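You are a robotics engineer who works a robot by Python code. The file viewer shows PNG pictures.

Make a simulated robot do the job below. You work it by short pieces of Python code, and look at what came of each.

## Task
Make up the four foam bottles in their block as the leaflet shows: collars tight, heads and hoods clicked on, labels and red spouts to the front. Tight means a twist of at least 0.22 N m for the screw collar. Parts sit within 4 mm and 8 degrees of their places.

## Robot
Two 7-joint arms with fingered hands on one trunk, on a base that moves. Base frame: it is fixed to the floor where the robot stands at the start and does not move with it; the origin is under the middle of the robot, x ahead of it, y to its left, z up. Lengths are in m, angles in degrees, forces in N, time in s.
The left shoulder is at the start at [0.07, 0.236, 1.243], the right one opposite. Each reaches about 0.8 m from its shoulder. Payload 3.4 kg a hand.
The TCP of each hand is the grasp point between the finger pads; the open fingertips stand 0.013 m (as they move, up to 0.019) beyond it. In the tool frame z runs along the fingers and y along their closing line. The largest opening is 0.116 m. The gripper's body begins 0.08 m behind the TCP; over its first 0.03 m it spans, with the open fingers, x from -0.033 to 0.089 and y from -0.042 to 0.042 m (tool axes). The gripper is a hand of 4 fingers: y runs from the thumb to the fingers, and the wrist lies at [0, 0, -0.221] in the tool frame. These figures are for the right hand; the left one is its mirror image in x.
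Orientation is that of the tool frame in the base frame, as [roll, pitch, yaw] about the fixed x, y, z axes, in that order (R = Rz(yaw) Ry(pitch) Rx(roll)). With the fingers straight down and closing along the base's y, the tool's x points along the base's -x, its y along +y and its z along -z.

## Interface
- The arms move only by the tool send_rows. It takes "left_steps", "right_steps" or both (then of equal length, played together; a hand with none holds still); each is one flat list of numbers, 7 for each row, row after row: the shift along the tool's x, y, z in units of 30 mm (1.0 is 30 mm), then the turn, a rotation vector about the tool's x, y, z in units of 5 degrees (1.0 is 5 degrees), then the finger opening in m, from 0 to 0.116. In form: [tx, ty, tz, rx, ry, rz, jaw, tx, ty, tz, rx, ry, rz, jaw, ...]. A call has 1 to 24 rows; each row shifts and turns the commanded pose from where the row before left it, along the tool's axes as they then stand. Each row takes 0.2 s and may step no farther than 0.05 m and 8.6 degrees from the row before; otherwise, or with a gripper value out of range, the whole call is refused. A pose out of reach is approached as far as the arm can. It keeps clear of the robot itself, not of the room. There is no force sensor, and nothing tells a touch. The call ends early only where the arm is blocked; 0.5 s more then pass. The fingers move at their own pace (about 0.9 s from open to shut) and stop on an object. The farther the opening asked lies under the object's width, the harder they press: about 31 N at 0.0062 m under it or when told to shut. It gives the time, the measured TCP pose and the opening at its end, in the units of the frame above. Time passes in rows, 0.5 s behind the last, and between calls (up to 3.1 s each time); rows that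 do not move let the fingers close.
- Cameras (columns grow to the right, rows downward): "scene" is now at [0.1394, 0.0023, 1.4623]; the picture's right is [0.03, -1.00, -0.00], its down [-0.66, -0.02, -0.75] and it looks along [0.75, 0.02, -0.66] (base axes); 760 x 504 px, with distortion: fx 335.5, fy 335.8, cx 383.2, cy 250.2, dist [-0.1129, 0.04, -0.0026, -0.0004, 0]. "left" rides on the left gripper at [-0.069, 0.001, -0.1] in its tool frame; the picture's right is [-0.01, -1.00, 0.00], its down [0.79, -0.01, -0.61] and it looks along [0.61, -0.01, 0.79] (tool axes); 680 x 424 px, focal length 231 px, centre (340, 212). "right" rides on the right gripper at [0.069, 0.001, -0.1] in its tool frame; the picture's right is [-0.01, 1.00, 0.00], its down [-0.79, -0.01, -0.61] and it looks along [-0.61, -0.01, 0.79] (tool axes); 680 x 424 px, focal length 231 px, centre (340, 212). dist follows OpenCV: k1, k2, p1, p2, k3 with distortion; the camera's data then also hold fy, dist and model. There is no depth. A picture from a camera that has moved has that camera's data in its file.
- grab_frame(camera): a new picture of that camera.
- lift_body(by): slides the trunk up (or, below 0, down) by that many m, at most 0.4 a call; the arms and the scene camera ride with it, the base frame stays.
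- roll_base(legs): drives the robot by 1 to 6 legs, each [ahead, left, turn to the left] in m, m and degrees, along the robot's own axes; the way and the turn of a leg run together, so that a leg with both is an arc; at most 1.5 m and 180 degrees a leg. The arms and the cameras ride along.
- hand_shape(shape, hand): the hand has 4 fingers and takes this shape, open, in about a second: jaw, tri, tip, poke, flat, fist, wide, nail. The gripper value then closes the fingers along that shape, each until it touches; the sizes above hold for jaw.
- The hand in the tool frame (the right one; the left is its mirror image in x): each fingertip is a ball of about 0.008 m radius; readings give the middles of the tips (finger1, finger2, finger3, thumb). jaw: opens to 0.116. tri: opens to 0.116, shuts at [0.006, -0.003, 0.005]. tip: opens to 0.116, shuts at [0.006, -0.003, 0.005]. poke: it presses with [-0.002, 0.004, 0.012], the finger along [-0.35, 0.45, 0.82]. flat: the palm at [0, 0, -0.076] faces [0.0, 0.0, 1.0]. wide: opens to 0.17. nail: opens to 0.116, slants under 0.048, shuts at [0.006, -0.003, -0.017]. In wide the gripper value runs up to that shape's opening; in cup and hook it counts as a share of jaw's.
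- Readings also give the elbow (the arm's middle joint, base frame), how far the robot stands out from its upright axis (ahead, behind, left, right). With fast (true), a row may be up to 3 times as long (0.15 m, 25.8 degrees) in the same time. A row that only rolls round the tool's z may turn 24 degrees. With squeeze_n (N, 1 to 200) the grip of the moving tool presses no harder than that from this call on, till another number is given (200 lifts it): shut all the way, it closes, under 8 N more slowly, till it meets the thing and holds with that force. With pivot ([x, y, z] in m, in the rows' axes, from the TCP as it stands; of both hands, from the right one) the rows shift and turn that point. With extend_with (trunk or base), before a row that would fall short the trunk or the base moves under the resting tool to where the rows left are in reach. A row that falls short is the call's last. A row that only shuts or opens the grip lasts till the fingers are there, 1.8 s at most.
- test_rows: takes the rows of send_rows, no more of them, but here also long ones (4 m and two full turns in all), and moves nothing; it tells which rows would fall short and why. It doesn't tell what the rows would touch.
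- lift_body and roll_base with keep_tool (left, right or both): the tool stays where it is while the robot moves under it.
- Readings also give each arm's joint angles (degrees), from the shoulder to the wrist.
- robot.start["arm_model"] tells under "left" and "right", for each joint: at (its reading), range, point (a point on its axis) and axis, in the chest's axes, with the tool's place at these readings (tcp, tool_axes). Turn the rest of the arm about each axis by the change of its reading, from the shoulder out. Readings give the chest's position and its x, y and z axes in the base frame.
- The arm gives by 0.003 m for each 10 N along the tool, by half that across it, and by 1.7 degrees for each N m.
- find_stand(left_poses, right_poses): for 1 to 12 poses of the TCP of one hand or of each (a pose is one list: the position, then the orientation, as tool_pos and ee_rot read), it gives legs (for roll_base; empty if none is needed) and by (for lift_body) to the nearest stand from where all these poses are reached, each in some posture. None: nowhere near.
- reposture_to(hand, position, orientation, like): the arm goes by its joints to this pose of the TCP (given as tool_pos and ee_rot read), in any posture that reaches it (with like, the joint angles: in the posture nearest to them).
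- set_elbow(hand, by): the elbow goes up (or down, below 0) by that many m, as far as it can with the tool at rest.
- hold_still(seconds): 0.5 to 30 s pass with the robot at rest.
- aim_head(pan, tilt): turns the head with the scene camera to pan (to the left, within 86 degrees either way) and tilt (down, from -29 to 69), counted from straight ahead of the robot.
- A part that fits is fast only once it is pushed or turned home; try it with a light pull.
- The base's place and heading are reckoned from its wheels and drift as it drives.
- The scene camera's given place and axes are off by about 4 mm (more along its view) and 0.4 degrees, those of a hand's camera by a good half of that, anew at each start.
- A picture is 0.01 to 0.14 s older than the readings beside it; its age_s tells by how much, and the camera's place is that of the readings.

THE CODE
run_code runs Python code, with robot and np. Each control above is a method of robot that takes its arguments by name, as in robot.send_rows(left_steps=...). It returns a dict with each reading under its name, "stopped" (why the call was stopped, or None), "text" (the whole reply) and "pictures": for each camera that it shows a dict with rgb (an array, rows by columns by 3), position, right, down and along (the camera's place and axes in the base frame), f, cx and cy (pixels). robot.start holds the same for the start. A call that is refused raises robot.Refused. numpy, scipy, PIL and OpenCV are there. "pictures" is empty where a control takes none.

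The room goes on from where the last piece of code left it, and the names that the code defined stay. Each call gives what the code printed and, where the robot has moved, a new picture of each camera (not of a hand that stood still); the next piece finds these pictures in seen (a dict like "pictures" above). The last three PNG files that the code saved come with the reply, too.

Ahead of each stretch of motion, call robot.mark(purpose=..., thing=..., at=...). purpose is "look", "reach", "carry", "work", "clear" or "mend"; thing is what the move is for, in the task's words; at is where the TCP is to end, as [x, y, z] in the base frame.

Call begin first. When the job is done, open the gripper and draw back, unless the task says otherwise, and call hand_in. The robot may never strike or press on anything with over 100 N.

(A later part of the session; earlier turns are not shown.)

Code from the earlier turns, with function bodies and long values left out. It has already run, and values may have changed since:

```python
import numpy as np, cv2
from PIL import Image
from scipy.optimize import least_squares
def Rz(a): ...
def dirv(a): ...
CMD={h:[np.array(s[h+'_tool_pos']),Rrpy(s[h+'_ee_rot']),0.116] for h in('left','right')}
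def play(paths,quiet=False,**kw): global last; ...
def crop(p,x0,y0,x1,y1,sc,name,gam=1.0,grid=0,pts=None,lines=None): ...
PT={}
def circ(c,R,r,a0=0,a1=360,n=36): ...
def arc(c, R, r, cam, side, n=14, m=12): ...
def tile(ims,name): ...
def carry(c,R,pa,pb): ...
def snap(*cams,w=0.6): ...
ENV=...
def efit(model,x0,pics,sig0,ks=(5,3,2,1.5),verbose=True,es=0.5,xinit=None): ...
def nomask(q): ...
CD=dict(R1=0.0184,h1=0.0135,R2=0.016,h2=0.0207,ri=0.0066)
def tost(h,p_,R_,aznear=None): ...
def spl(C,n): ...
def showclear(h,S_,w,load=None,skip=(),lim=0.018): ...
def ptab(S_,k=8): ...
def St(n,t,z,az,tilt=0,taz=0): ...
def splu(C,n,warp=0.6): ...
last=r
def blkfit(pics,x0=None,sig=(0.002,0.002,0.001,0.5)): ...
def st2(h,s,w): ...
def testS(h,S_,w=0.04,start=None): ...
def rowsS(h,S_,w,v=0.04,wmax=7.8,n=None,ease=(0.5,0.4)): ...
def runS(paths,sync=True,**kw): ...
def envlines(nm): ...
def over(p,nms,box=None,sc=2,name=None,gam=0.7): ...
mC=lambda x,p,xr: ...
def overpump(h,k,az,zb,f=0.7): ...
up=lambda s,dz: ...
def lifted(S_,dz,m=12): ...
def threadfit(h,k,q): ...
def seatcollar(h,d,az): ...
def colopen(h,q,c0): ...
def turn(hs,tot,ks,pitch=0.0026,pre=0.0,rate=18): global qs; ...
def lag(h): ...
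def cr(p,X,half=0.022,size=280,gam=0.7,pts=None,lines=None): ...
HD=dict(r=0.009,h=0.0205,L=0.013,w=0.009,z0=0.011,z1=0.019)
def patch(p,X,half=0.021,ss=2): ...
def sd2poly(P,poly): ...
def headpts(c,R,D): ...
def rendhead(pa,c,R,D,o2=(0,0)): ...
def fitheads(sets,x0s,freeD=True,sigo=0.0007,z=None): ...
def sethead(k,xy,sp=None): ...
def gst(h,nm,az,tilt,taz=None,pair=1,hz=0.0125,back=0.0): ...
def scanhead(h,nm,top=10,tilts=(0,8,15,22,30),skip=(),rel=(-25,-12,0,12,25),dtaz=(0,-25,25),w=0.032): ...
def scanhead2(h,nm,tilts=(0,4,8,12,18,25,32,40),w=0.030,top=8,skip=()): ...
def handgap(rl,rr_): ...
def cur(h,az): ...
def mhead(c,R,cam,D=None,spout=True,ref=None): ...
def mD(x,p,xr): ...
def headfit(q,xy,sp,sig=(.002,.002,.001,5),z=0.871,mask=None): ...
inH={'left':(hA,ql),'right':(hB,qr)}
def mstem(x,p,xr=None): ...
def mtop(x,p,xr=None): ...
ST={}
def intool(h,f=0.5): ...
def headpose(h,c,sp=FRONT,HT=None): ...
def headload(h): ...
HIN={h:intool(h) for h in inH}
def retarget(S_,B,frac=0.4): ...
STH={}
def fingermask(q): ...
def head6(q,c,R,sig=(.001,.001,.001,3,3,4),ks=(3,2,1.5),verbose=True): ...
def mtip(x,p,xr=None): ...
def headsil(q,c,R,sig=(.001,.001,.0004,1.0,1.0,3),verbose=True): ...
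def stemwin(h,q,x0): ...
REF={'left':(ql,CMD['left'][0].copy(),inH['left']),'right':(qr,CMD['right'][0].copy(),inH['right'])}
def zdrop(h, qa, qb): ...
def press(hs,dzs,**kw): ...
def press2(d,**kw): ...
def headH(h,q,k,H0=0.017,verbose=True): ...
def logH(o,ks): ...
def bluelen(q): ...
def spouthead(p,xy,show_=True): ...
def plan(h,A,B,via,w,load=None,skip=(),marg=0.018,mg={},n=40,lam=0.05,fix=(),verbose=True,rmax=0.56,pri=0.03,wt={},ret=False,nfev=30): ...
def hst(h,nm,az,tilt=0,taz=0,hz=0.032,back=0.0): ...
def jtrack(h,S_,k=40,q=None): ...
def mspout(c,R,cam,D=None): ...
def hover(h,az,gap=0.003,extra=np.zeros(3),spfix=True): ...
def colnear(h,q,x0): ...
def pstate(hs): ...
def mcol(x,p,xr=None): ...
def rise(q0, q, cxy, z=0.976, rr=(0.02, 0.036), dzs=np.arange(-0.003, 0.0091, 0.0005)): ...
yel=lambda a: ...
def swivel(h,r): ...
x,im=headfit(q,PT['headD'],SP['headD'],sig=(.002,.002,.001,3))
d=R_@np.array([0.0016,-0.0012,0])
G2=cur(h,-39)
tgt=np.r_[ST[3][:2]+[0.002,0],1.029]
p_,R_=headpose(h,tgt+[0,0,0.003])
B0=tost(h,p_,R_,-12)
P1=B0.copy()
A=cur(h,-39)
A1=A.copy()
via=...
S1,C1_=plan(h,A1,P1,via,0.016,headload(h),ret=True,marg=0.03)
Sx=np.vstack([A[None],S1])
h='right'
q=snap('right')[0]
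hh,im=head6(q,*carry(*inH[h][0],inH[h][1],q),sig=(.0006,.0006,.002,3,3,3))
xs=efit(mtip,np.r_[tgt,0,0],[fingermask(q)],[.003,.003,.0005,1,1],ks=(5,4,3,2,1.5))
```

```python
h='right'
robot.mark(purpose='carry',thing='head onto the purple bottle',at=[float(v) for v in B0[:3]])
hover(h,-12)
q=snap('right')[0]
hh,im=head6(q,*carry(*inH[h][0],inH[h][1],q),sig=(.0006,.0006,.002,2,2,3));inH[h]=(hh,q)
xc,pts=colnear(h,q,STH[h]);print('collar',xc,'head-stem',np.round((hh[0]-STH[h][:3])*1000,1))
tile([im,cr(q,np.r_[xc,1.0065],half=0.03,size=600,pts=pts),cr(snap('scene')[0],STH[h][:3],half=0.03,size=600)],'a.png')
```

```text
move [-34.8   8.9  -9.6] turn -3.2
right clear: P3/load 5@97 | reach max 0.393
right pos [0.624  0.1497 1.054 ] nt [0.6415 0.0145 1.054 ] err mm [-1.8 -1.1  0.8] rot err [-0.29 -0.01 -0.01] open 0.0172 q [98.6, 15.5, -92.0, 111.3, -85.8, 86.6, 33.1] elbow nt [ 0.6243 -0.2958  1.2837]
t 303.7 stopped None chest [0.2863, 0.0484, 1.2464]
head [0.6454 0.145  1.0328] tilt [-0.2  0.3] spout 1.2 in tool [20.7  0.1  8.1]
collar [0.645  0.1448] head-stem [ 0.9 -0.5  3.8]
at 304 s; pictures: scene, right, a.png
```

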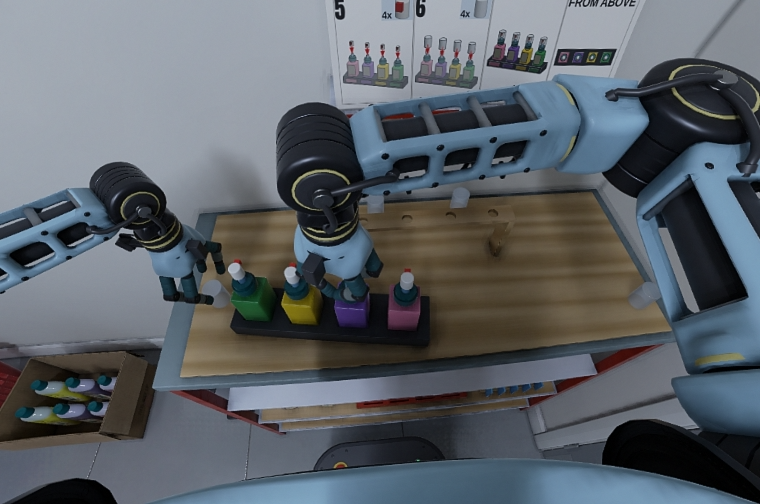

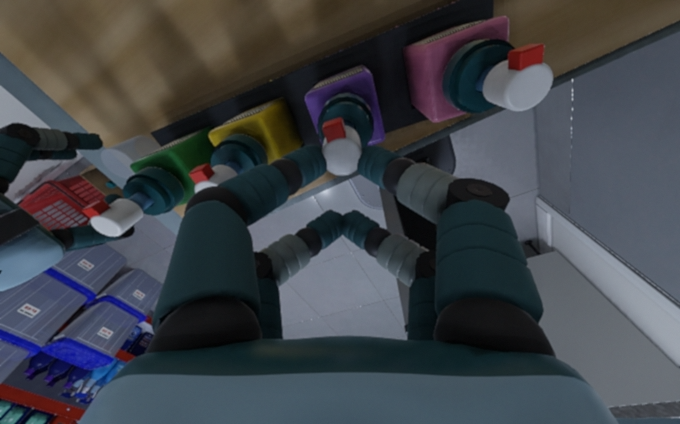

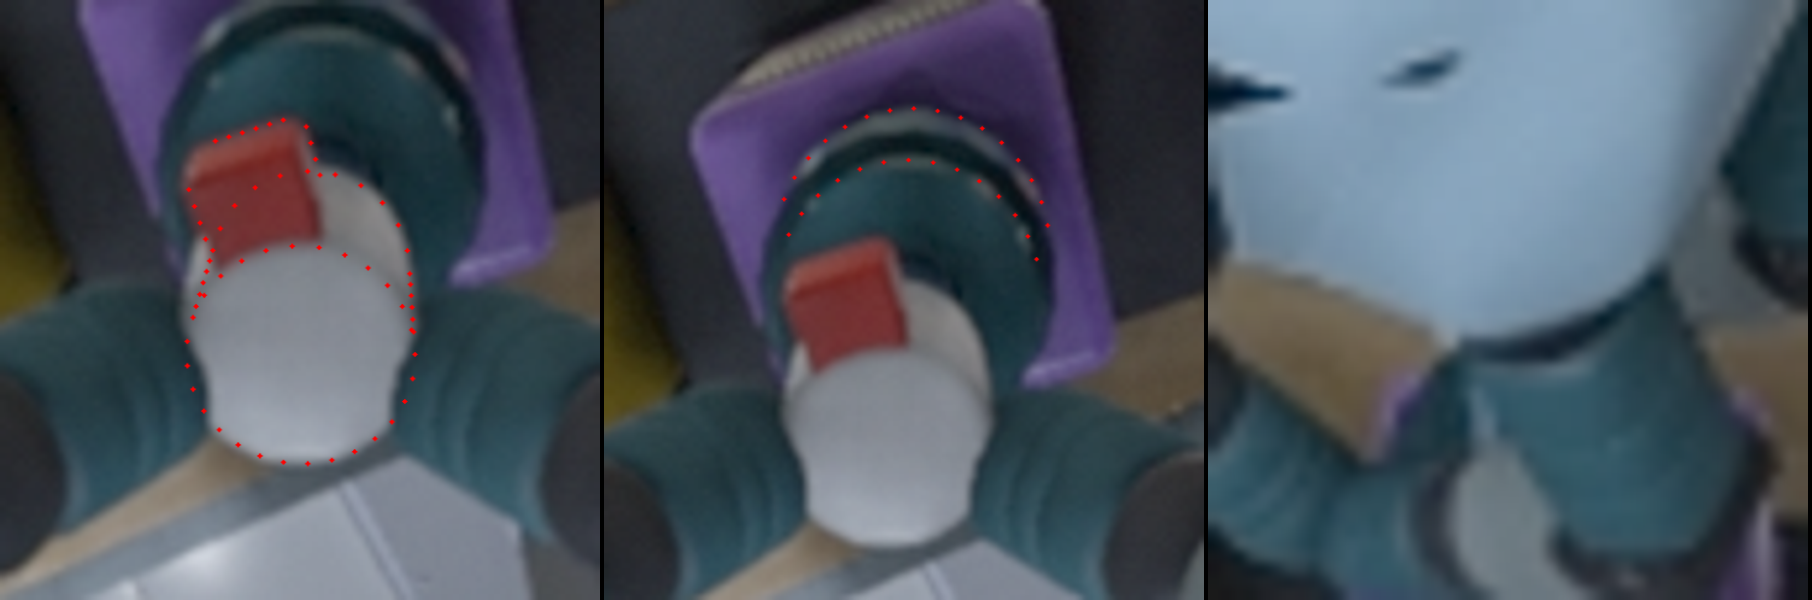

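```python
h='right';REF[h]=(q,CMD[h][0].copy(),inH[h])
robot.mark(purpose='work',thing='press the head onto the purple bottle',at=[float(v) for v in CMD[h][0]-[0,0,0.02]])
o=press2({h:[0.003,0.003,0.003]})
```

```text
right cmd dz -9.0 seen [ 0.1  0.9 -6.3] reading err [-1.6 -0.7  2.2] force ~9 N
head [0.646  0.1455 1.0279] tilt [-0.5  2. ] spout 2.0 in tool [21.1 -0.1  6.7]
at 305 s; pictures: scene, right, a.png
```

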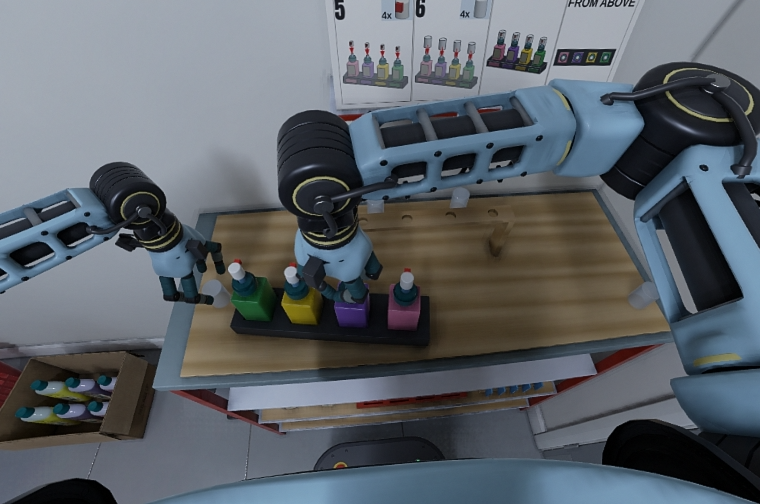

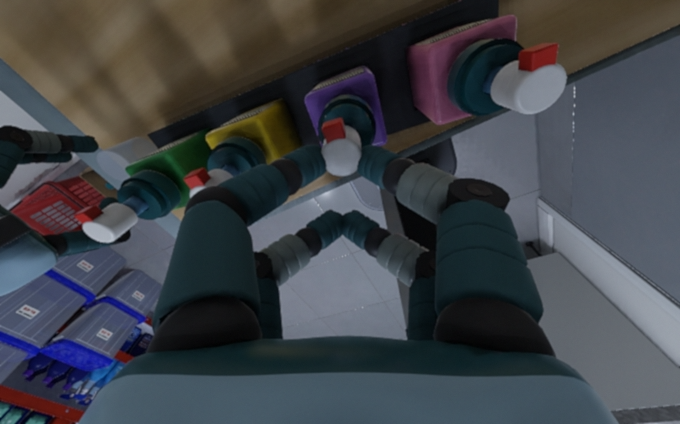

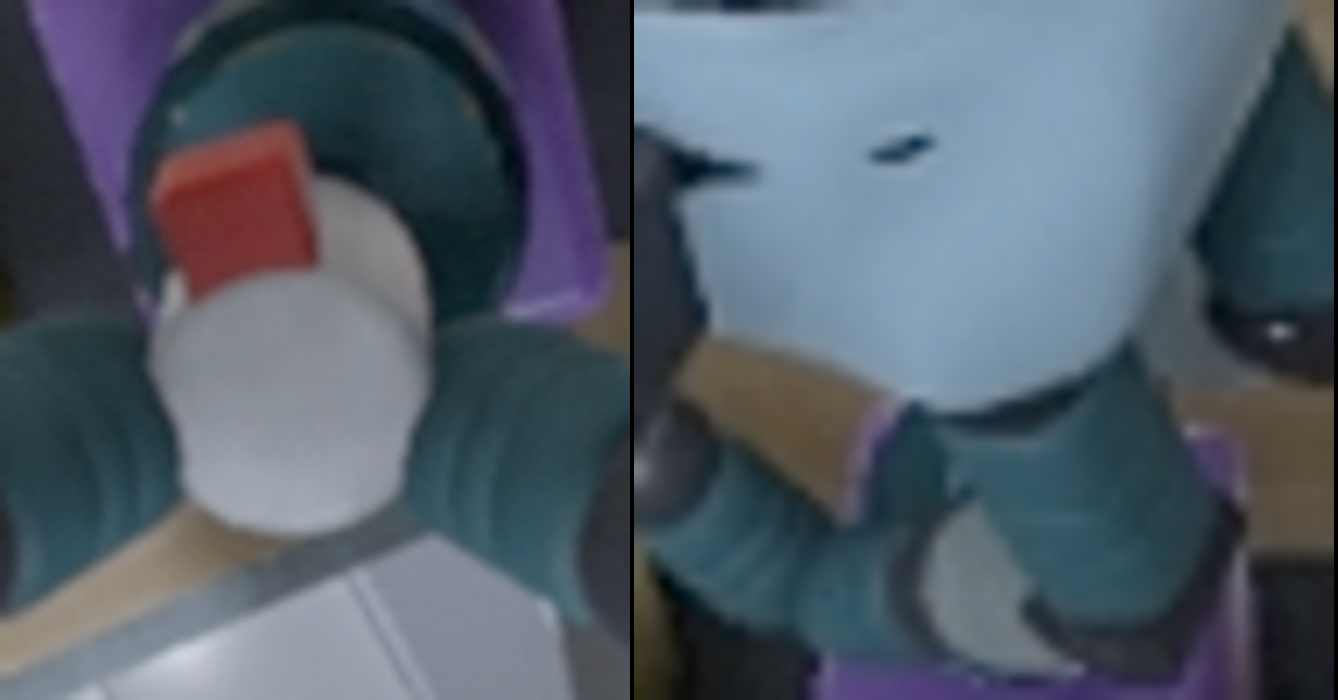

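```python
o=press2({h:[0.002,0.002]},squeeze_n=24)
```

```text
right cmd dz -13.0 seen [ 0.1  0.7 -7.5] reading err [-2.7 -0.5  5.3] force ~18 N
head [0.6462 0.1454 1.0281] tilt [1.3 3. ] spout 1.4 in tool [21.7 -0.6  5.5]
at 306 s; pictures: scene, a.png
```

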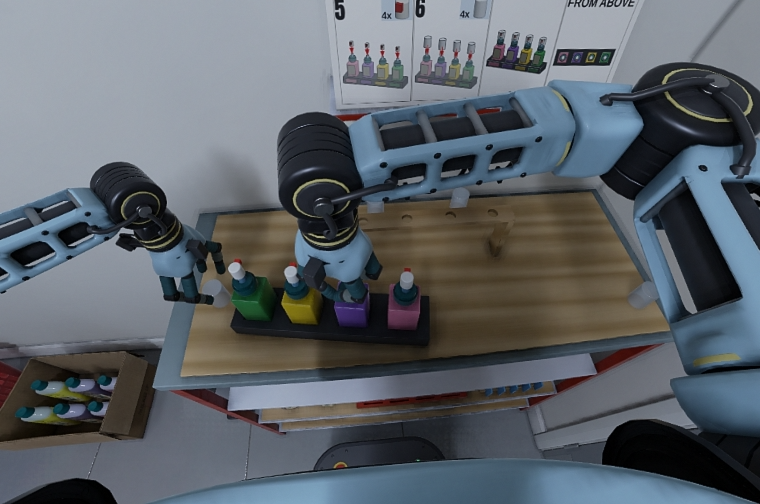

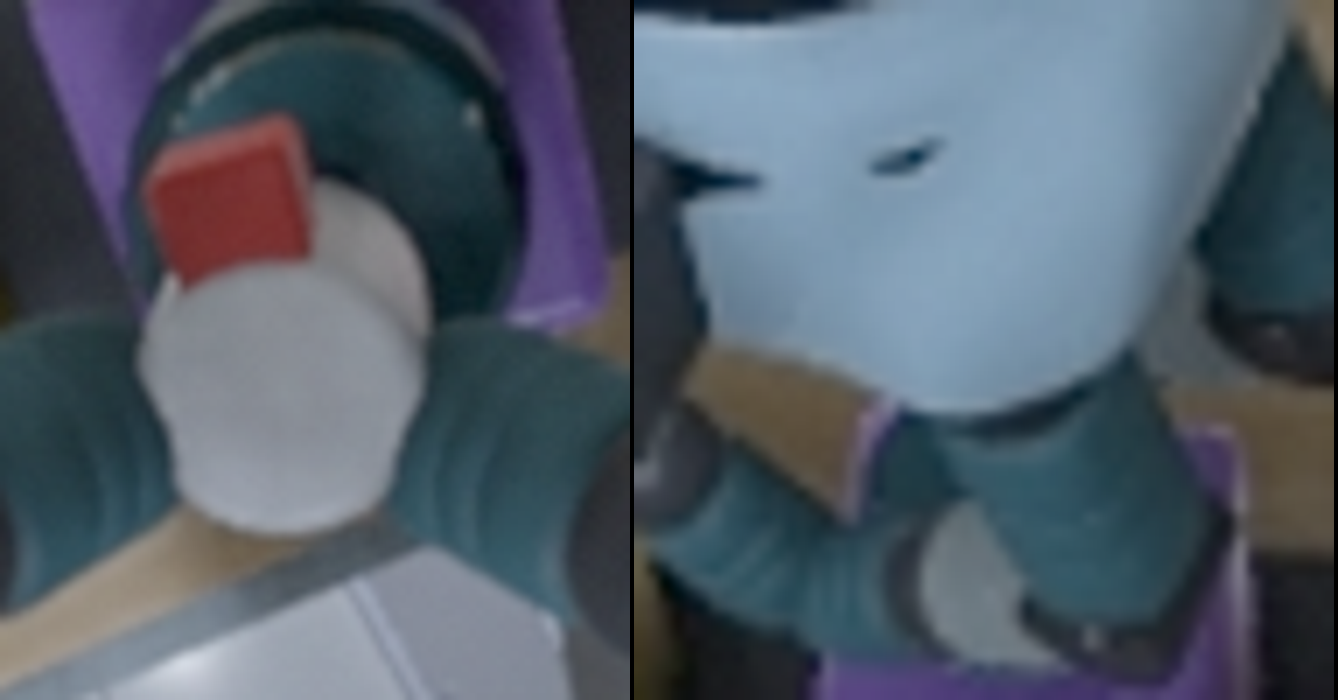

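```python
q=o['right'];hh=inH[h][0]
def mcol2(x,p,xr=None):
    c=np.r_[x[:2],1.0065];cam=p['position'];I=np.eye(3)
    return [arc(c,I,CD['R2'],cam,1,16,15),arc(c-[0,0,0.0072],I,CD['R1'],cam,1,22,-12),arc(c-[0,0,CD['h2']],I,CD['R1'],cam,1,12,35)]
def mbot(x,p,xr=None):
    return [circ(np.r_[x[:2],1.0285],Rz(-15),HD['r'],-95,-20,10),circ(np.r_[x[:2],1.0285],Rz(-15),HD['r'],62,92,4)]
ims=[]
for qq in(REF[h][0],q):
    xc=efit(mcol2,[0.645,0.1448],[nomask(qq)],[.002,.002],ks=(2,1.5,1.2))
    pts=[a for a,b in mcol2(xc,qq)]
    if qq is q:
        xb=efit(mbot,hh[0][:2],[nomask(q)],[.002,.002],ks=(2,1.5,1.2));pts+=[a for a,b in mbot(xb,q)]
    ims.append(crop(qq,305,85,385,185,9,None,0.55,pts=np.vstack(pts)))
tile(ims,'a.png');print('head bottom - collar',np.round((xb-xc)*1000,2))
```

```text
fit [0.6447 0.145 ] 
 sd [0.0001 0.0001] n 42 med res px 0.2
fit [0.6448 0.145 ] 
 sd [0.0001 0.0001] n 45 med res px 0.29
fit [0.6464 0.1454] 
 sd [0.0002 0.0001] n 13 med res px 0.05
head bottom - collar [1.65 0.43]
at 306 s; pictures: a.png
```

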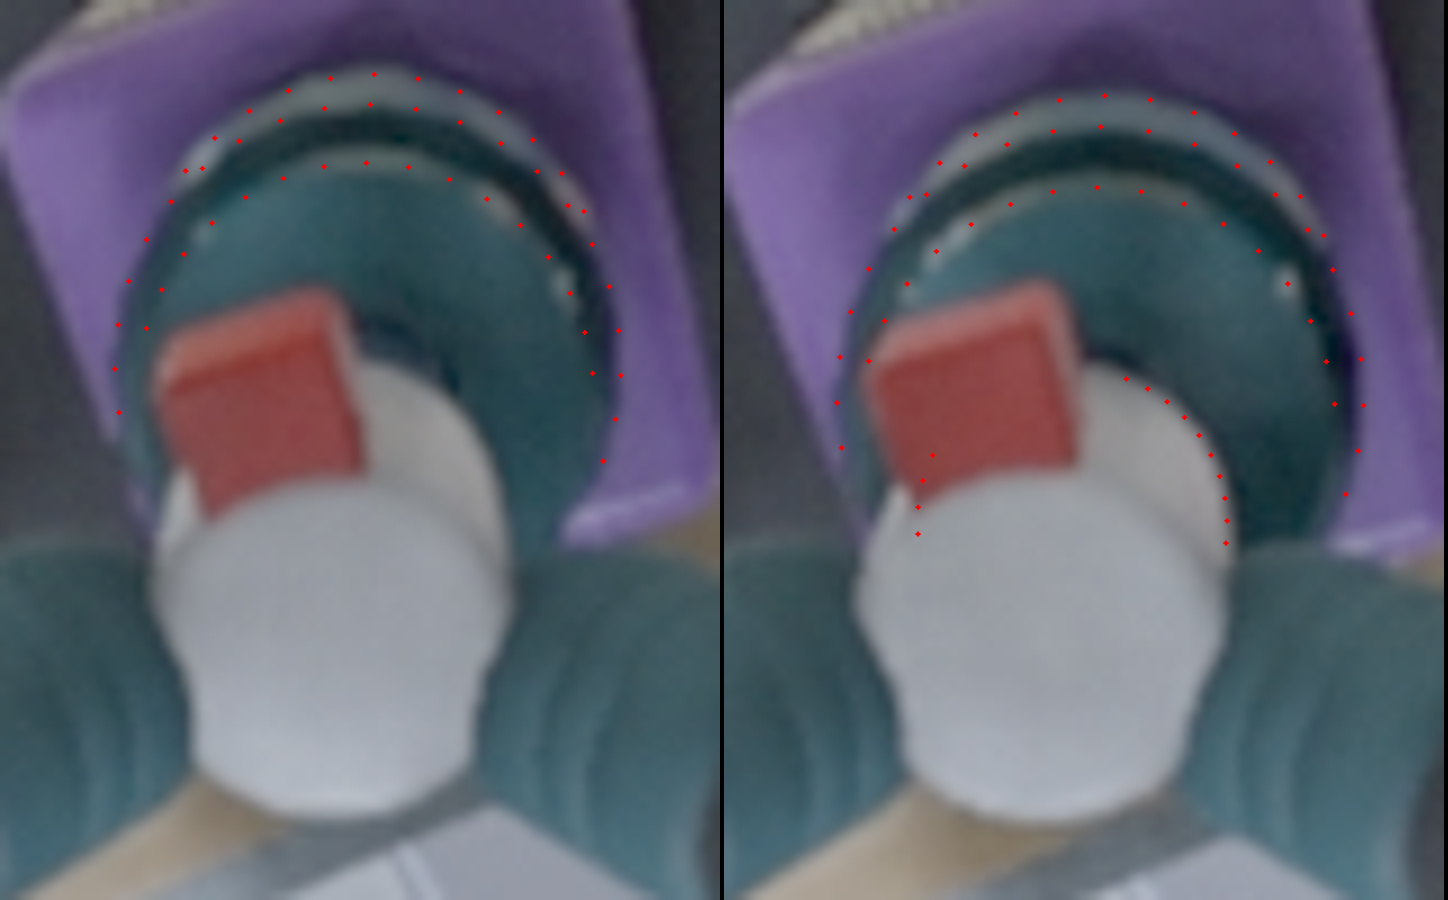

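```python
h='right';p0=REF[h][1];R_=CMD[h][1]
pn=p0+[-0.0012,-0.0010,-0.003]
robot.mark(purpose='mend',thing='head on the purple bottle: ease off the stem tip and centre it',at=[float(v) for v in pn])
play({h:[[p0+[0,0,-0.008],R_,0.008],[p0+[-0.0003,-0.0002,-0.0035],R_,0.008],[pn,R_,0.008]]},quiet=True)
o=pstate([h]);q=o[h]
xc=efit(mcol2,[0.645,0.1448],[nomask(q)],[.002,.002],ks=(2,1.5,1.2));print('head-collar',np.round((inH[h][0][0][:2]-xc)*1000,2))
```

```text
right cmd dz -3.0 seen [-0.4 -0.7 -2.9] reading err [-1.7 -0.6  0.1] force ~0 N
head [0.6461 0.1437 1.0312] tilt [0.3 2.5] spout 0.3 in tool [21.9 -0.1  6.8]
fit [0.6448 0.145 ] 
 sd [0.0001 0.0001] n 45 med res px 0.29
head-collar [ 1.25 -1.24]
at 307 s; pictures: scene, right, a.png
```

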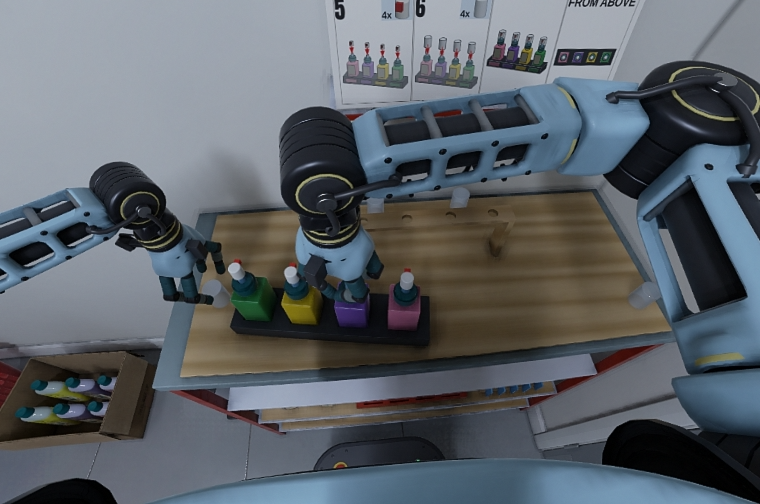

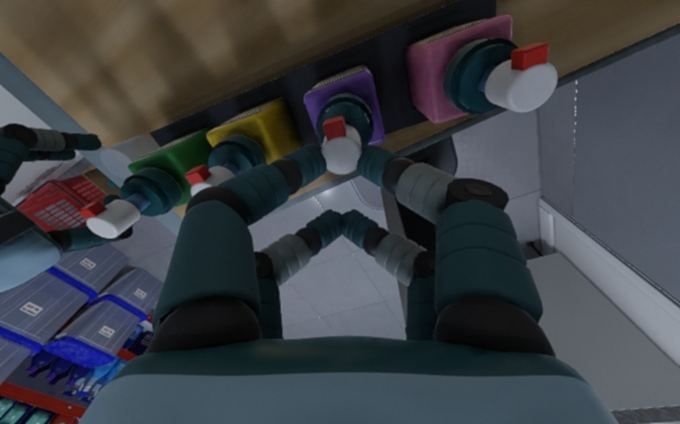

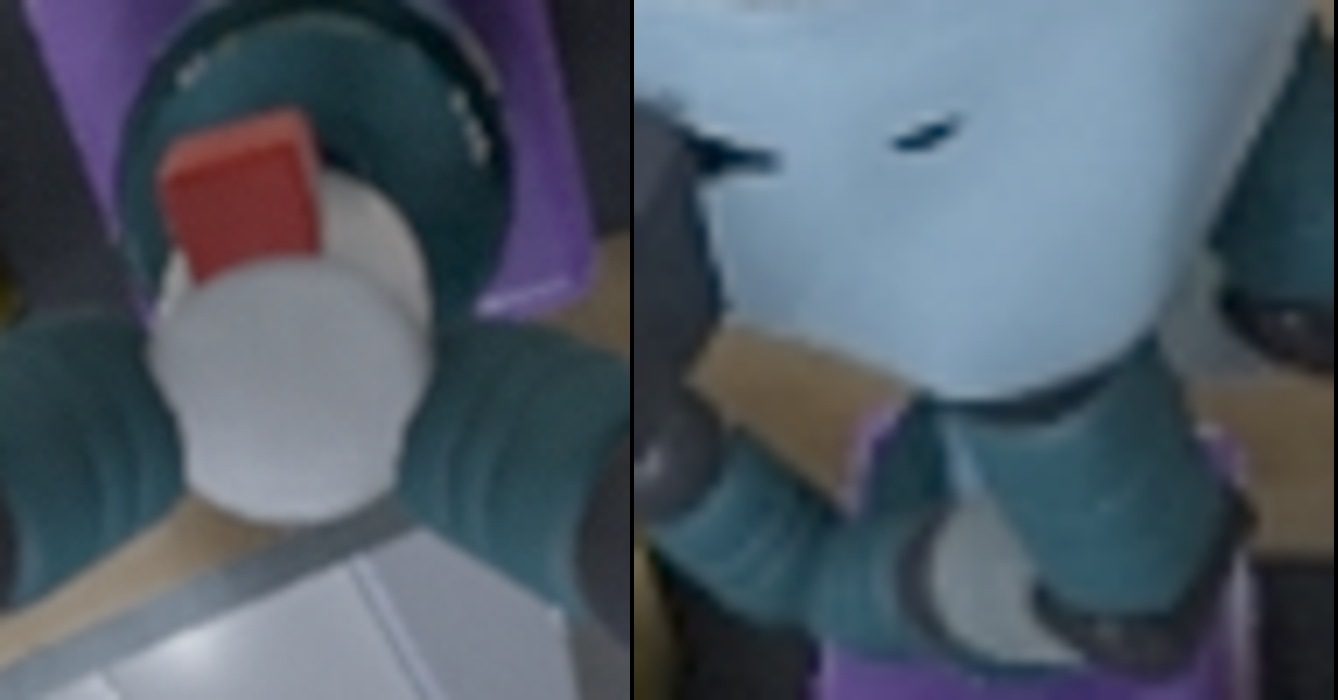

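```python
pn=CMD[h][0]+[-0.0014,0.0006,0]
robot.mark(purpose='work',thing='press the head onto the purple bottle',at=[float(v) for v in pn-[0,0,0.017]])
play({h:[[pn,R_,0.008],[pn-[0,0,0.002],R_,0.008],[pn-[0,0,0.004],R_,0.008],[pn-[0,0,0.007],R_,0.008]]},quiet=True)
o=pstate([h]);q=o[h]
xc=efit(mcol2,[0.645,0.1448],[nomask(q)],[.002,.002],ks=(2,1.5,1.2));print('head-collar',np.round((inH[h][0][0][:2]-xc)*1000,2))
```

```text
right cmd dz -10.0 seen [-2.6 -0.1 -8.5] reading err [-2.7 -1.1  1.4] force ~5 N
head [0.6442 0.1446 1.0257] tilt [-1.1  2.5] spout 0.4 in tool [21.9 -0.4  6.8]
fit [0.645  0.1452] 
 sd [0.0001 0.0001] n 47 med res px 0.29
head-collar [-0.77 -0.61]
at 308 s; pictures: scene, right, a.png
```

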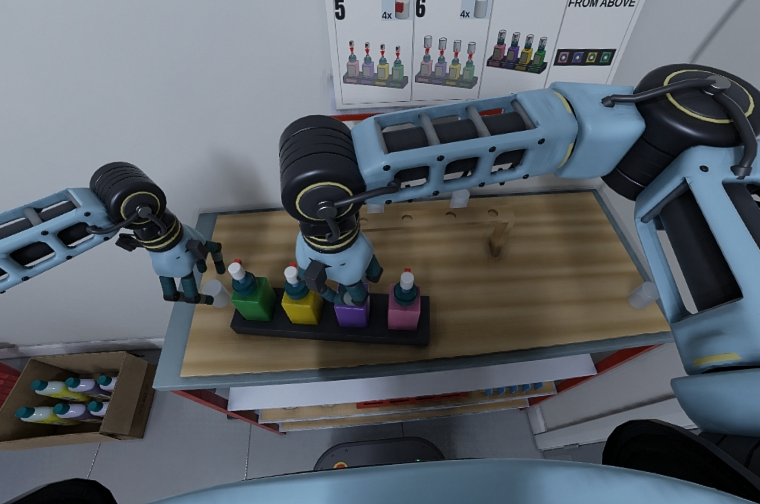

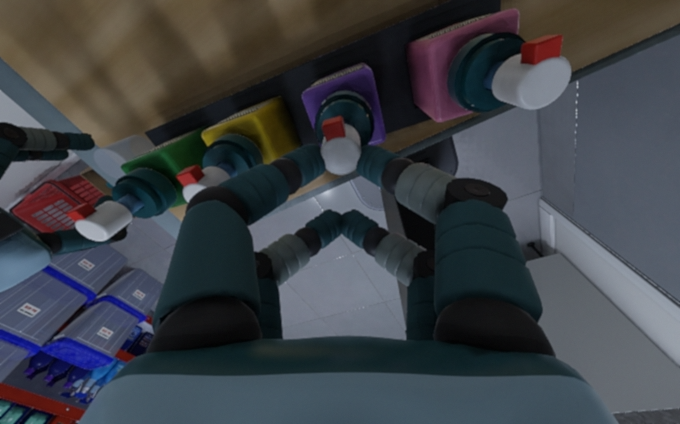

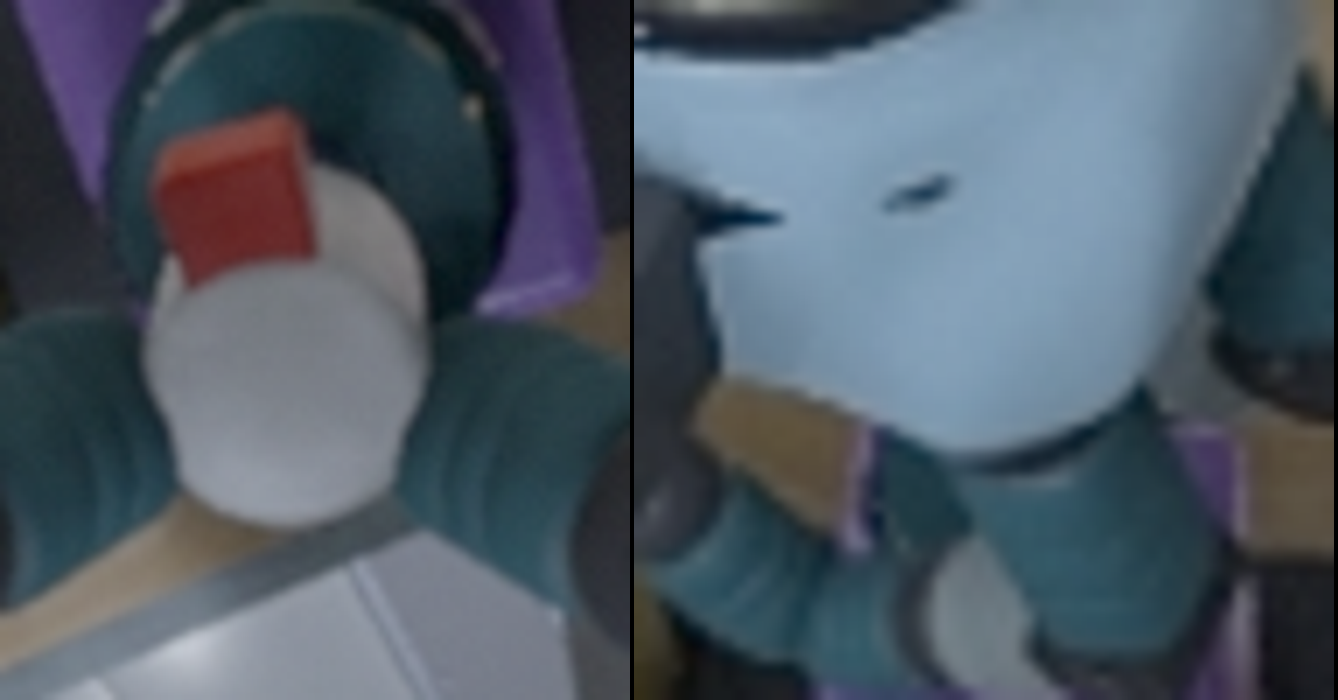

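```python
pn=CMD[h][0]+[0.0005,0,0]
play({h:[[pn-[0,0,z],R_,0.008] for z in(0.003,0.006,0.008)]},quiet=True,squeeze_n=28)
o=pstate([h]);q=o[h]
xc=efit(mcol2,[0.645,0.1448],[nomask(q)],[.002,.002],ks=(2,1.5,1.2));print('head-collar',np.round((inH[h][0][0][:2]-xc)*1000,2))
```

```text
right cmd dz -18.0 seen [ -1.8   0.6 -14.5] reading err [-0.9 -0.8  3. ] force ~12 N
head [0.6458 0.1448 1.0206] tilt [-1.3  2.2] spout -1.1 in tool [22.6 -0.1  6. ]
fit [0.6462 0.1454] 
 sd [0.0001 0.0001] n 44 med res px 0.22
head-collar [-0.39 -0.58]
at 309 s; pictures: scene, right, a.png
```

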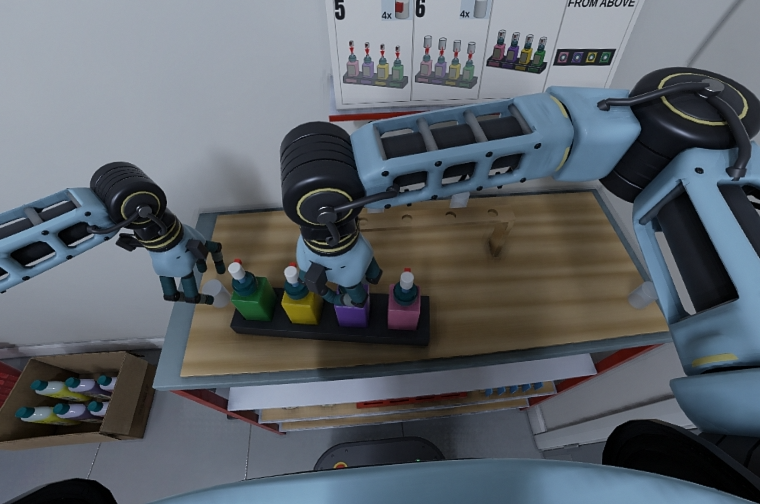

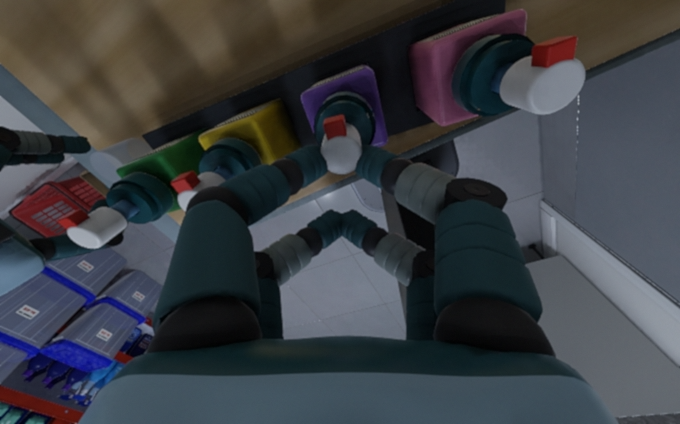

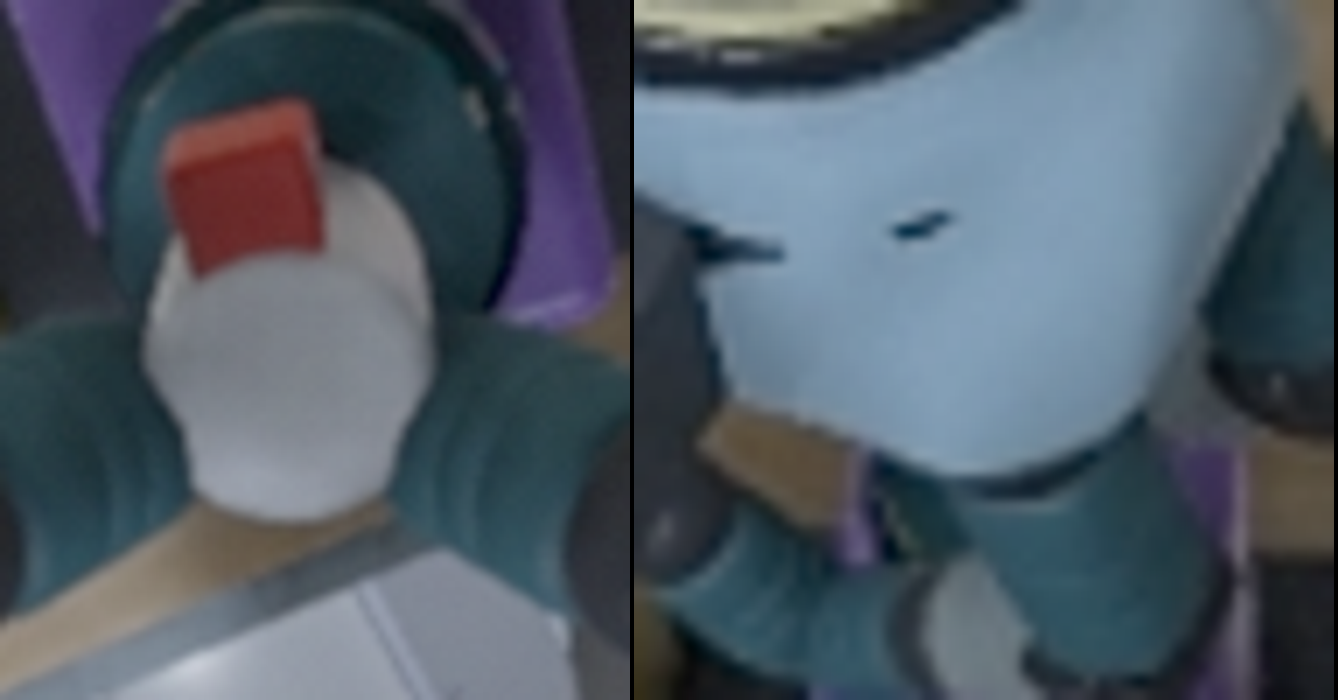

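```python
c=inH[h][0][0]+(CMD[h][0]-q['tcp'][0]);p_,R_=CMD[h][:2];rows=[]
for a,z in((1.7,0.001),(3.3,0.003),(3.3,0.0055)):
    Q=Rz(a);pp=c+Q@(p_-c);pp[2]=p_[2]-z;rows.append([pp,Q@R_,0.008])
play({h:rows},quiet=True)
o=pstate([h]);q=o[h];qhome=q
xc=efit(mcol2,[0.645,0.1448],[nomask(q)],[.002,.002],ks=(2,1.5,1.2));print('head-collar',np.round((inH[h][0][0][:2]-xc)*1000,2))
```

```text
right cmd dz -23.5 seen [ -3.7  -1.1 -17. ] reading err [-3.3 -0.8  6.3] force ~22 N
head [0.6442 0.1445 1.0191] tilt [-1.4  1.5] spout 1.3 in tool [22.8 -0.1  5.2]
fit [0.6452 0.1449] 
 sd [0.0001 0.0001] n 44 med res px 0.33
head-collar [-0.94 -0.38]
at 310 s; pictures: scene, right, a.png
```

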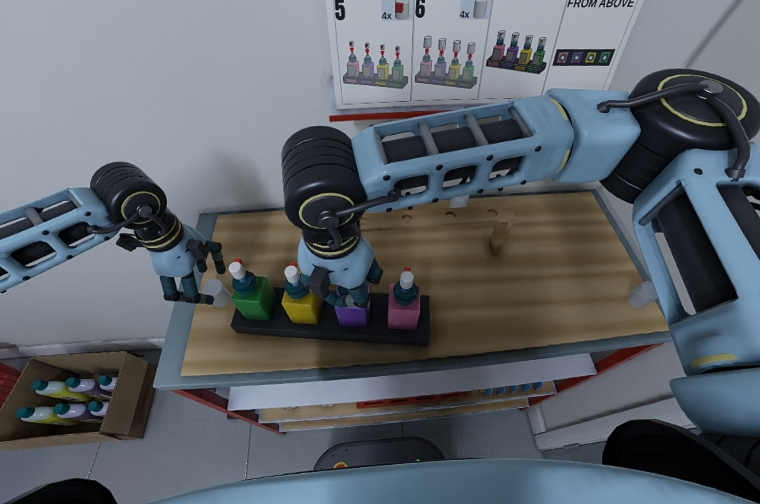

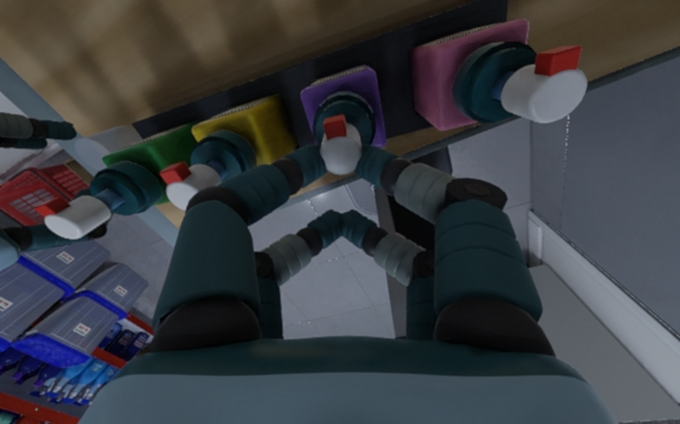

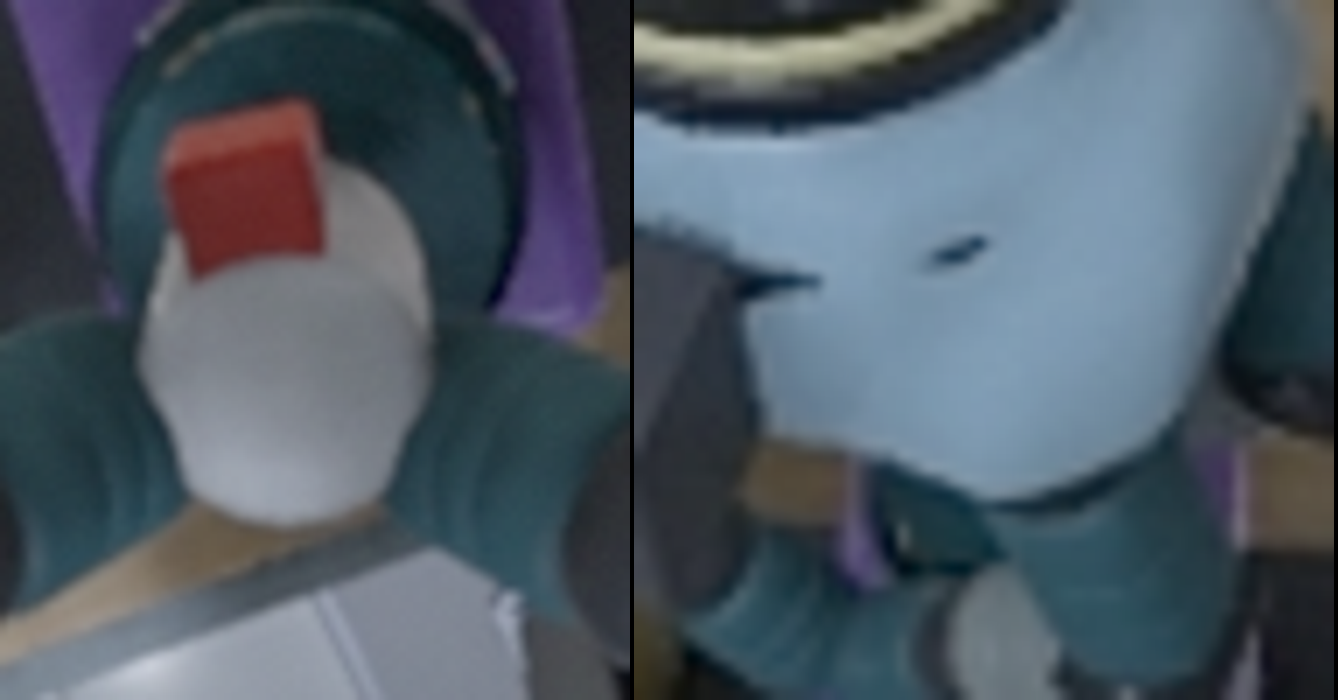

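```python
robot.mark(purpose='work',thing='head on the purple bottle (light pull to check the click)',at=[float(v) for v in CMD[h][0]+[0,0,0.012]])
o=press2({h:[-0.005,-0.004,-0.0035]},squeeze_n=16);q=o[h]
def bottlerise(q0,q,cxy,col,show=True):
    samp,g=rise(q0,q,cxy);Xg,Yg=np.meshgrid(g,g);A=samp(q0,np.zeros(3));ch=lambda a:(a+2)/(a+2).sum(-1,keepdims=True)
    M=(np.maximum(abs(Xg),abs(Yg))>0.021)&(np.maximum(abs(Xg),abs(Yg))<0.03)&(Xg>-0.018)
    c0=np.median(ch(A)[(Xg>0.016)&(Xg<0.021)&(abs(Yg)>0.014)&(abs(Yg)<0.021)],0)
    f=lambda a:cv2.GaussianBlur(np.clip(1.5-np.linalg.norm(ch(a)-c0,axis=-1)/0.07,0,1),(0,0),1.0)
    o_=least_squares(lambda d:(f(samp(q,d*0.001))-f(A))[M],np.array([0.1,0.1,1.]),loss='soft_l1',f_scale=0.2,jac='3-point');print('bottle shift mm',np.round(o_.x,1))
    if show: tile([cv2.resize((255*(x/255)**0.7).astype(np.uint8),(580,580)) for x in(A,samp(q,o_.x*0.001))],'b.png')
bottlerise(REF[h][0],q,(0.645,0.145),None)
```

```text
right cmd dz -11.0 seen [ -2.7  -1.8 -11.4] reading err [-2.6 -0.7 -0.1] force ~-1 N
head [0.6451 0.1438 1.0234] tilt [-0.2  0.9] spout 2.4 in tool [22.8  0.   6.3]
bottle shift mm [ 0.3 -0.1  1.7]
at 311 s; pictures: scene, right, a.png, b.png
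```

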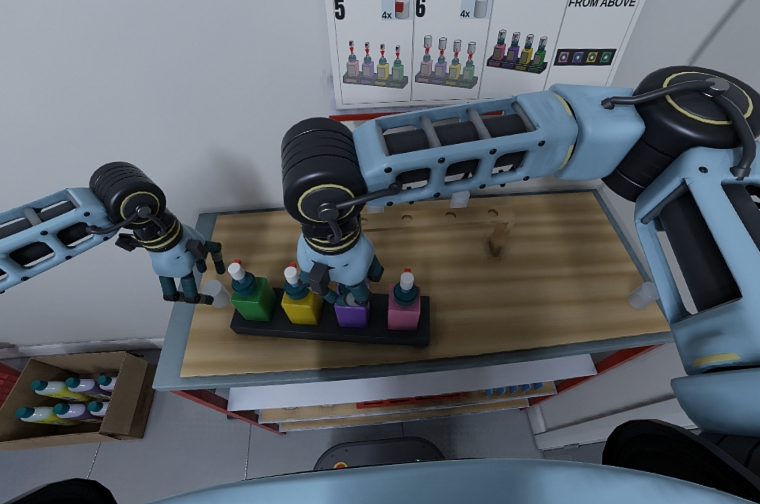

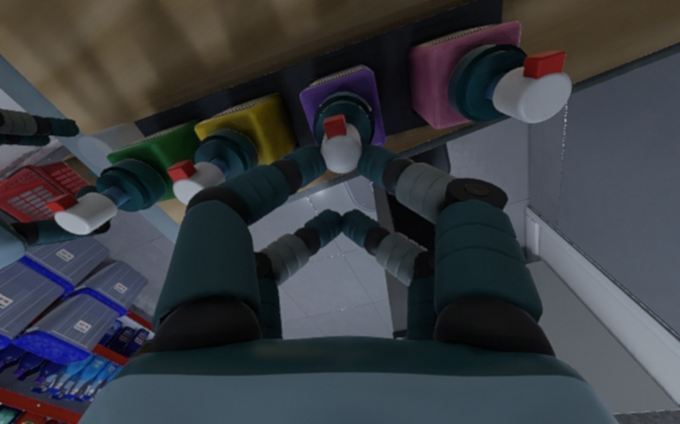

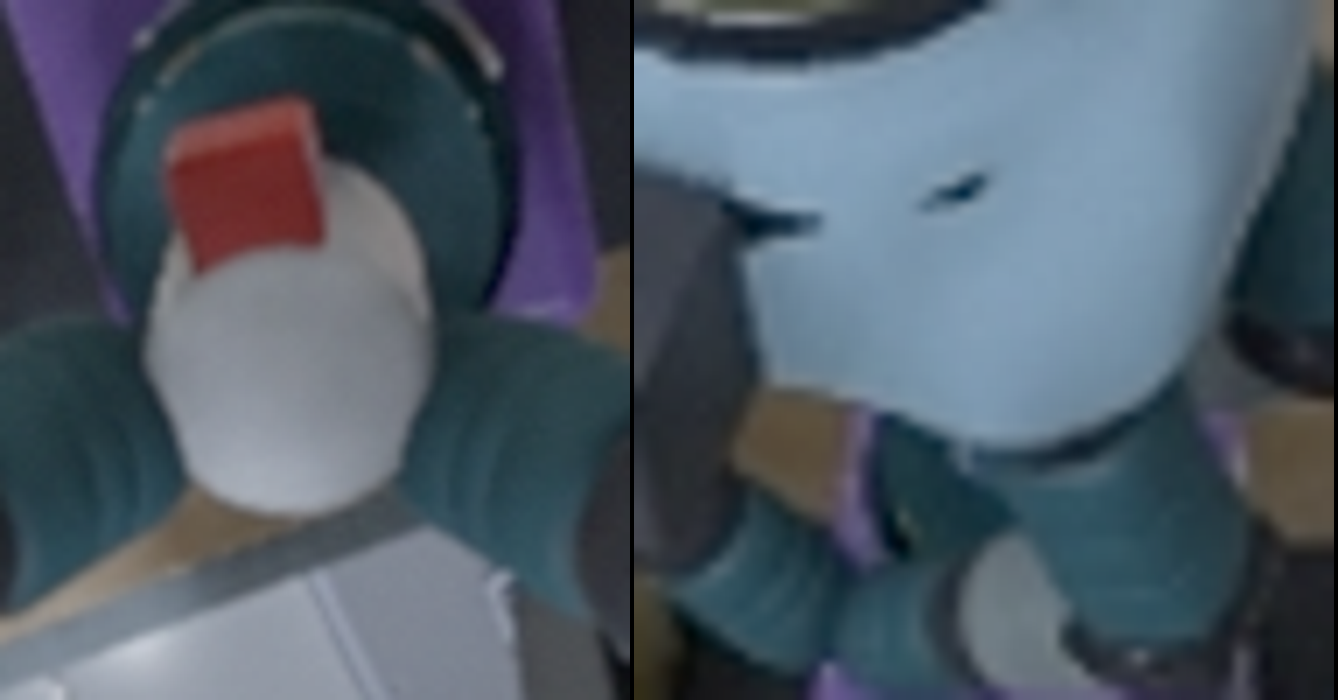

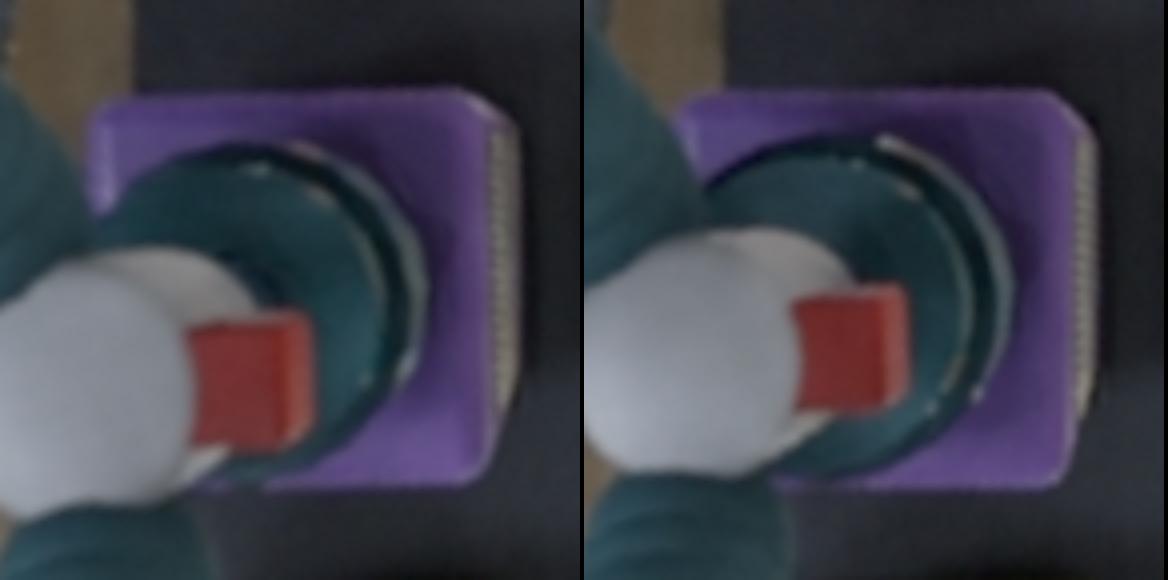

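```python
ql=snap('left')[0];ps=snap('scene')[0]
c=np.r_[PT['hoodA'][:2],0.871]
tile([cr(ql,c+[0,0,0.025],half=0.035,size=800,gam=0.6),cr(ps,c+[0,0,0.025],half=0.04,size=800,gam=0.7)],'a.png')
print(cur('left',92),hst('left','hoodA',92,hz=0.032),last['left_fingertips'])
Image.fromarray(ql['rgb']).save('b.png')
```

```text
[ 0.6519  0.4151  0.9415 92.     -0.     -0.    ] [ 0.6519  0.4151  0.9075 92.     -0.     -0.    ] [[-0.0199, 0.0299, 0.0039], [0.0189, 0.0305, 0.0051], [0.019, -0.0297, 0.0045], [-0.0188, -0.0301, 0.0048]]
at 311 s; pictures: a.png, b.png
```

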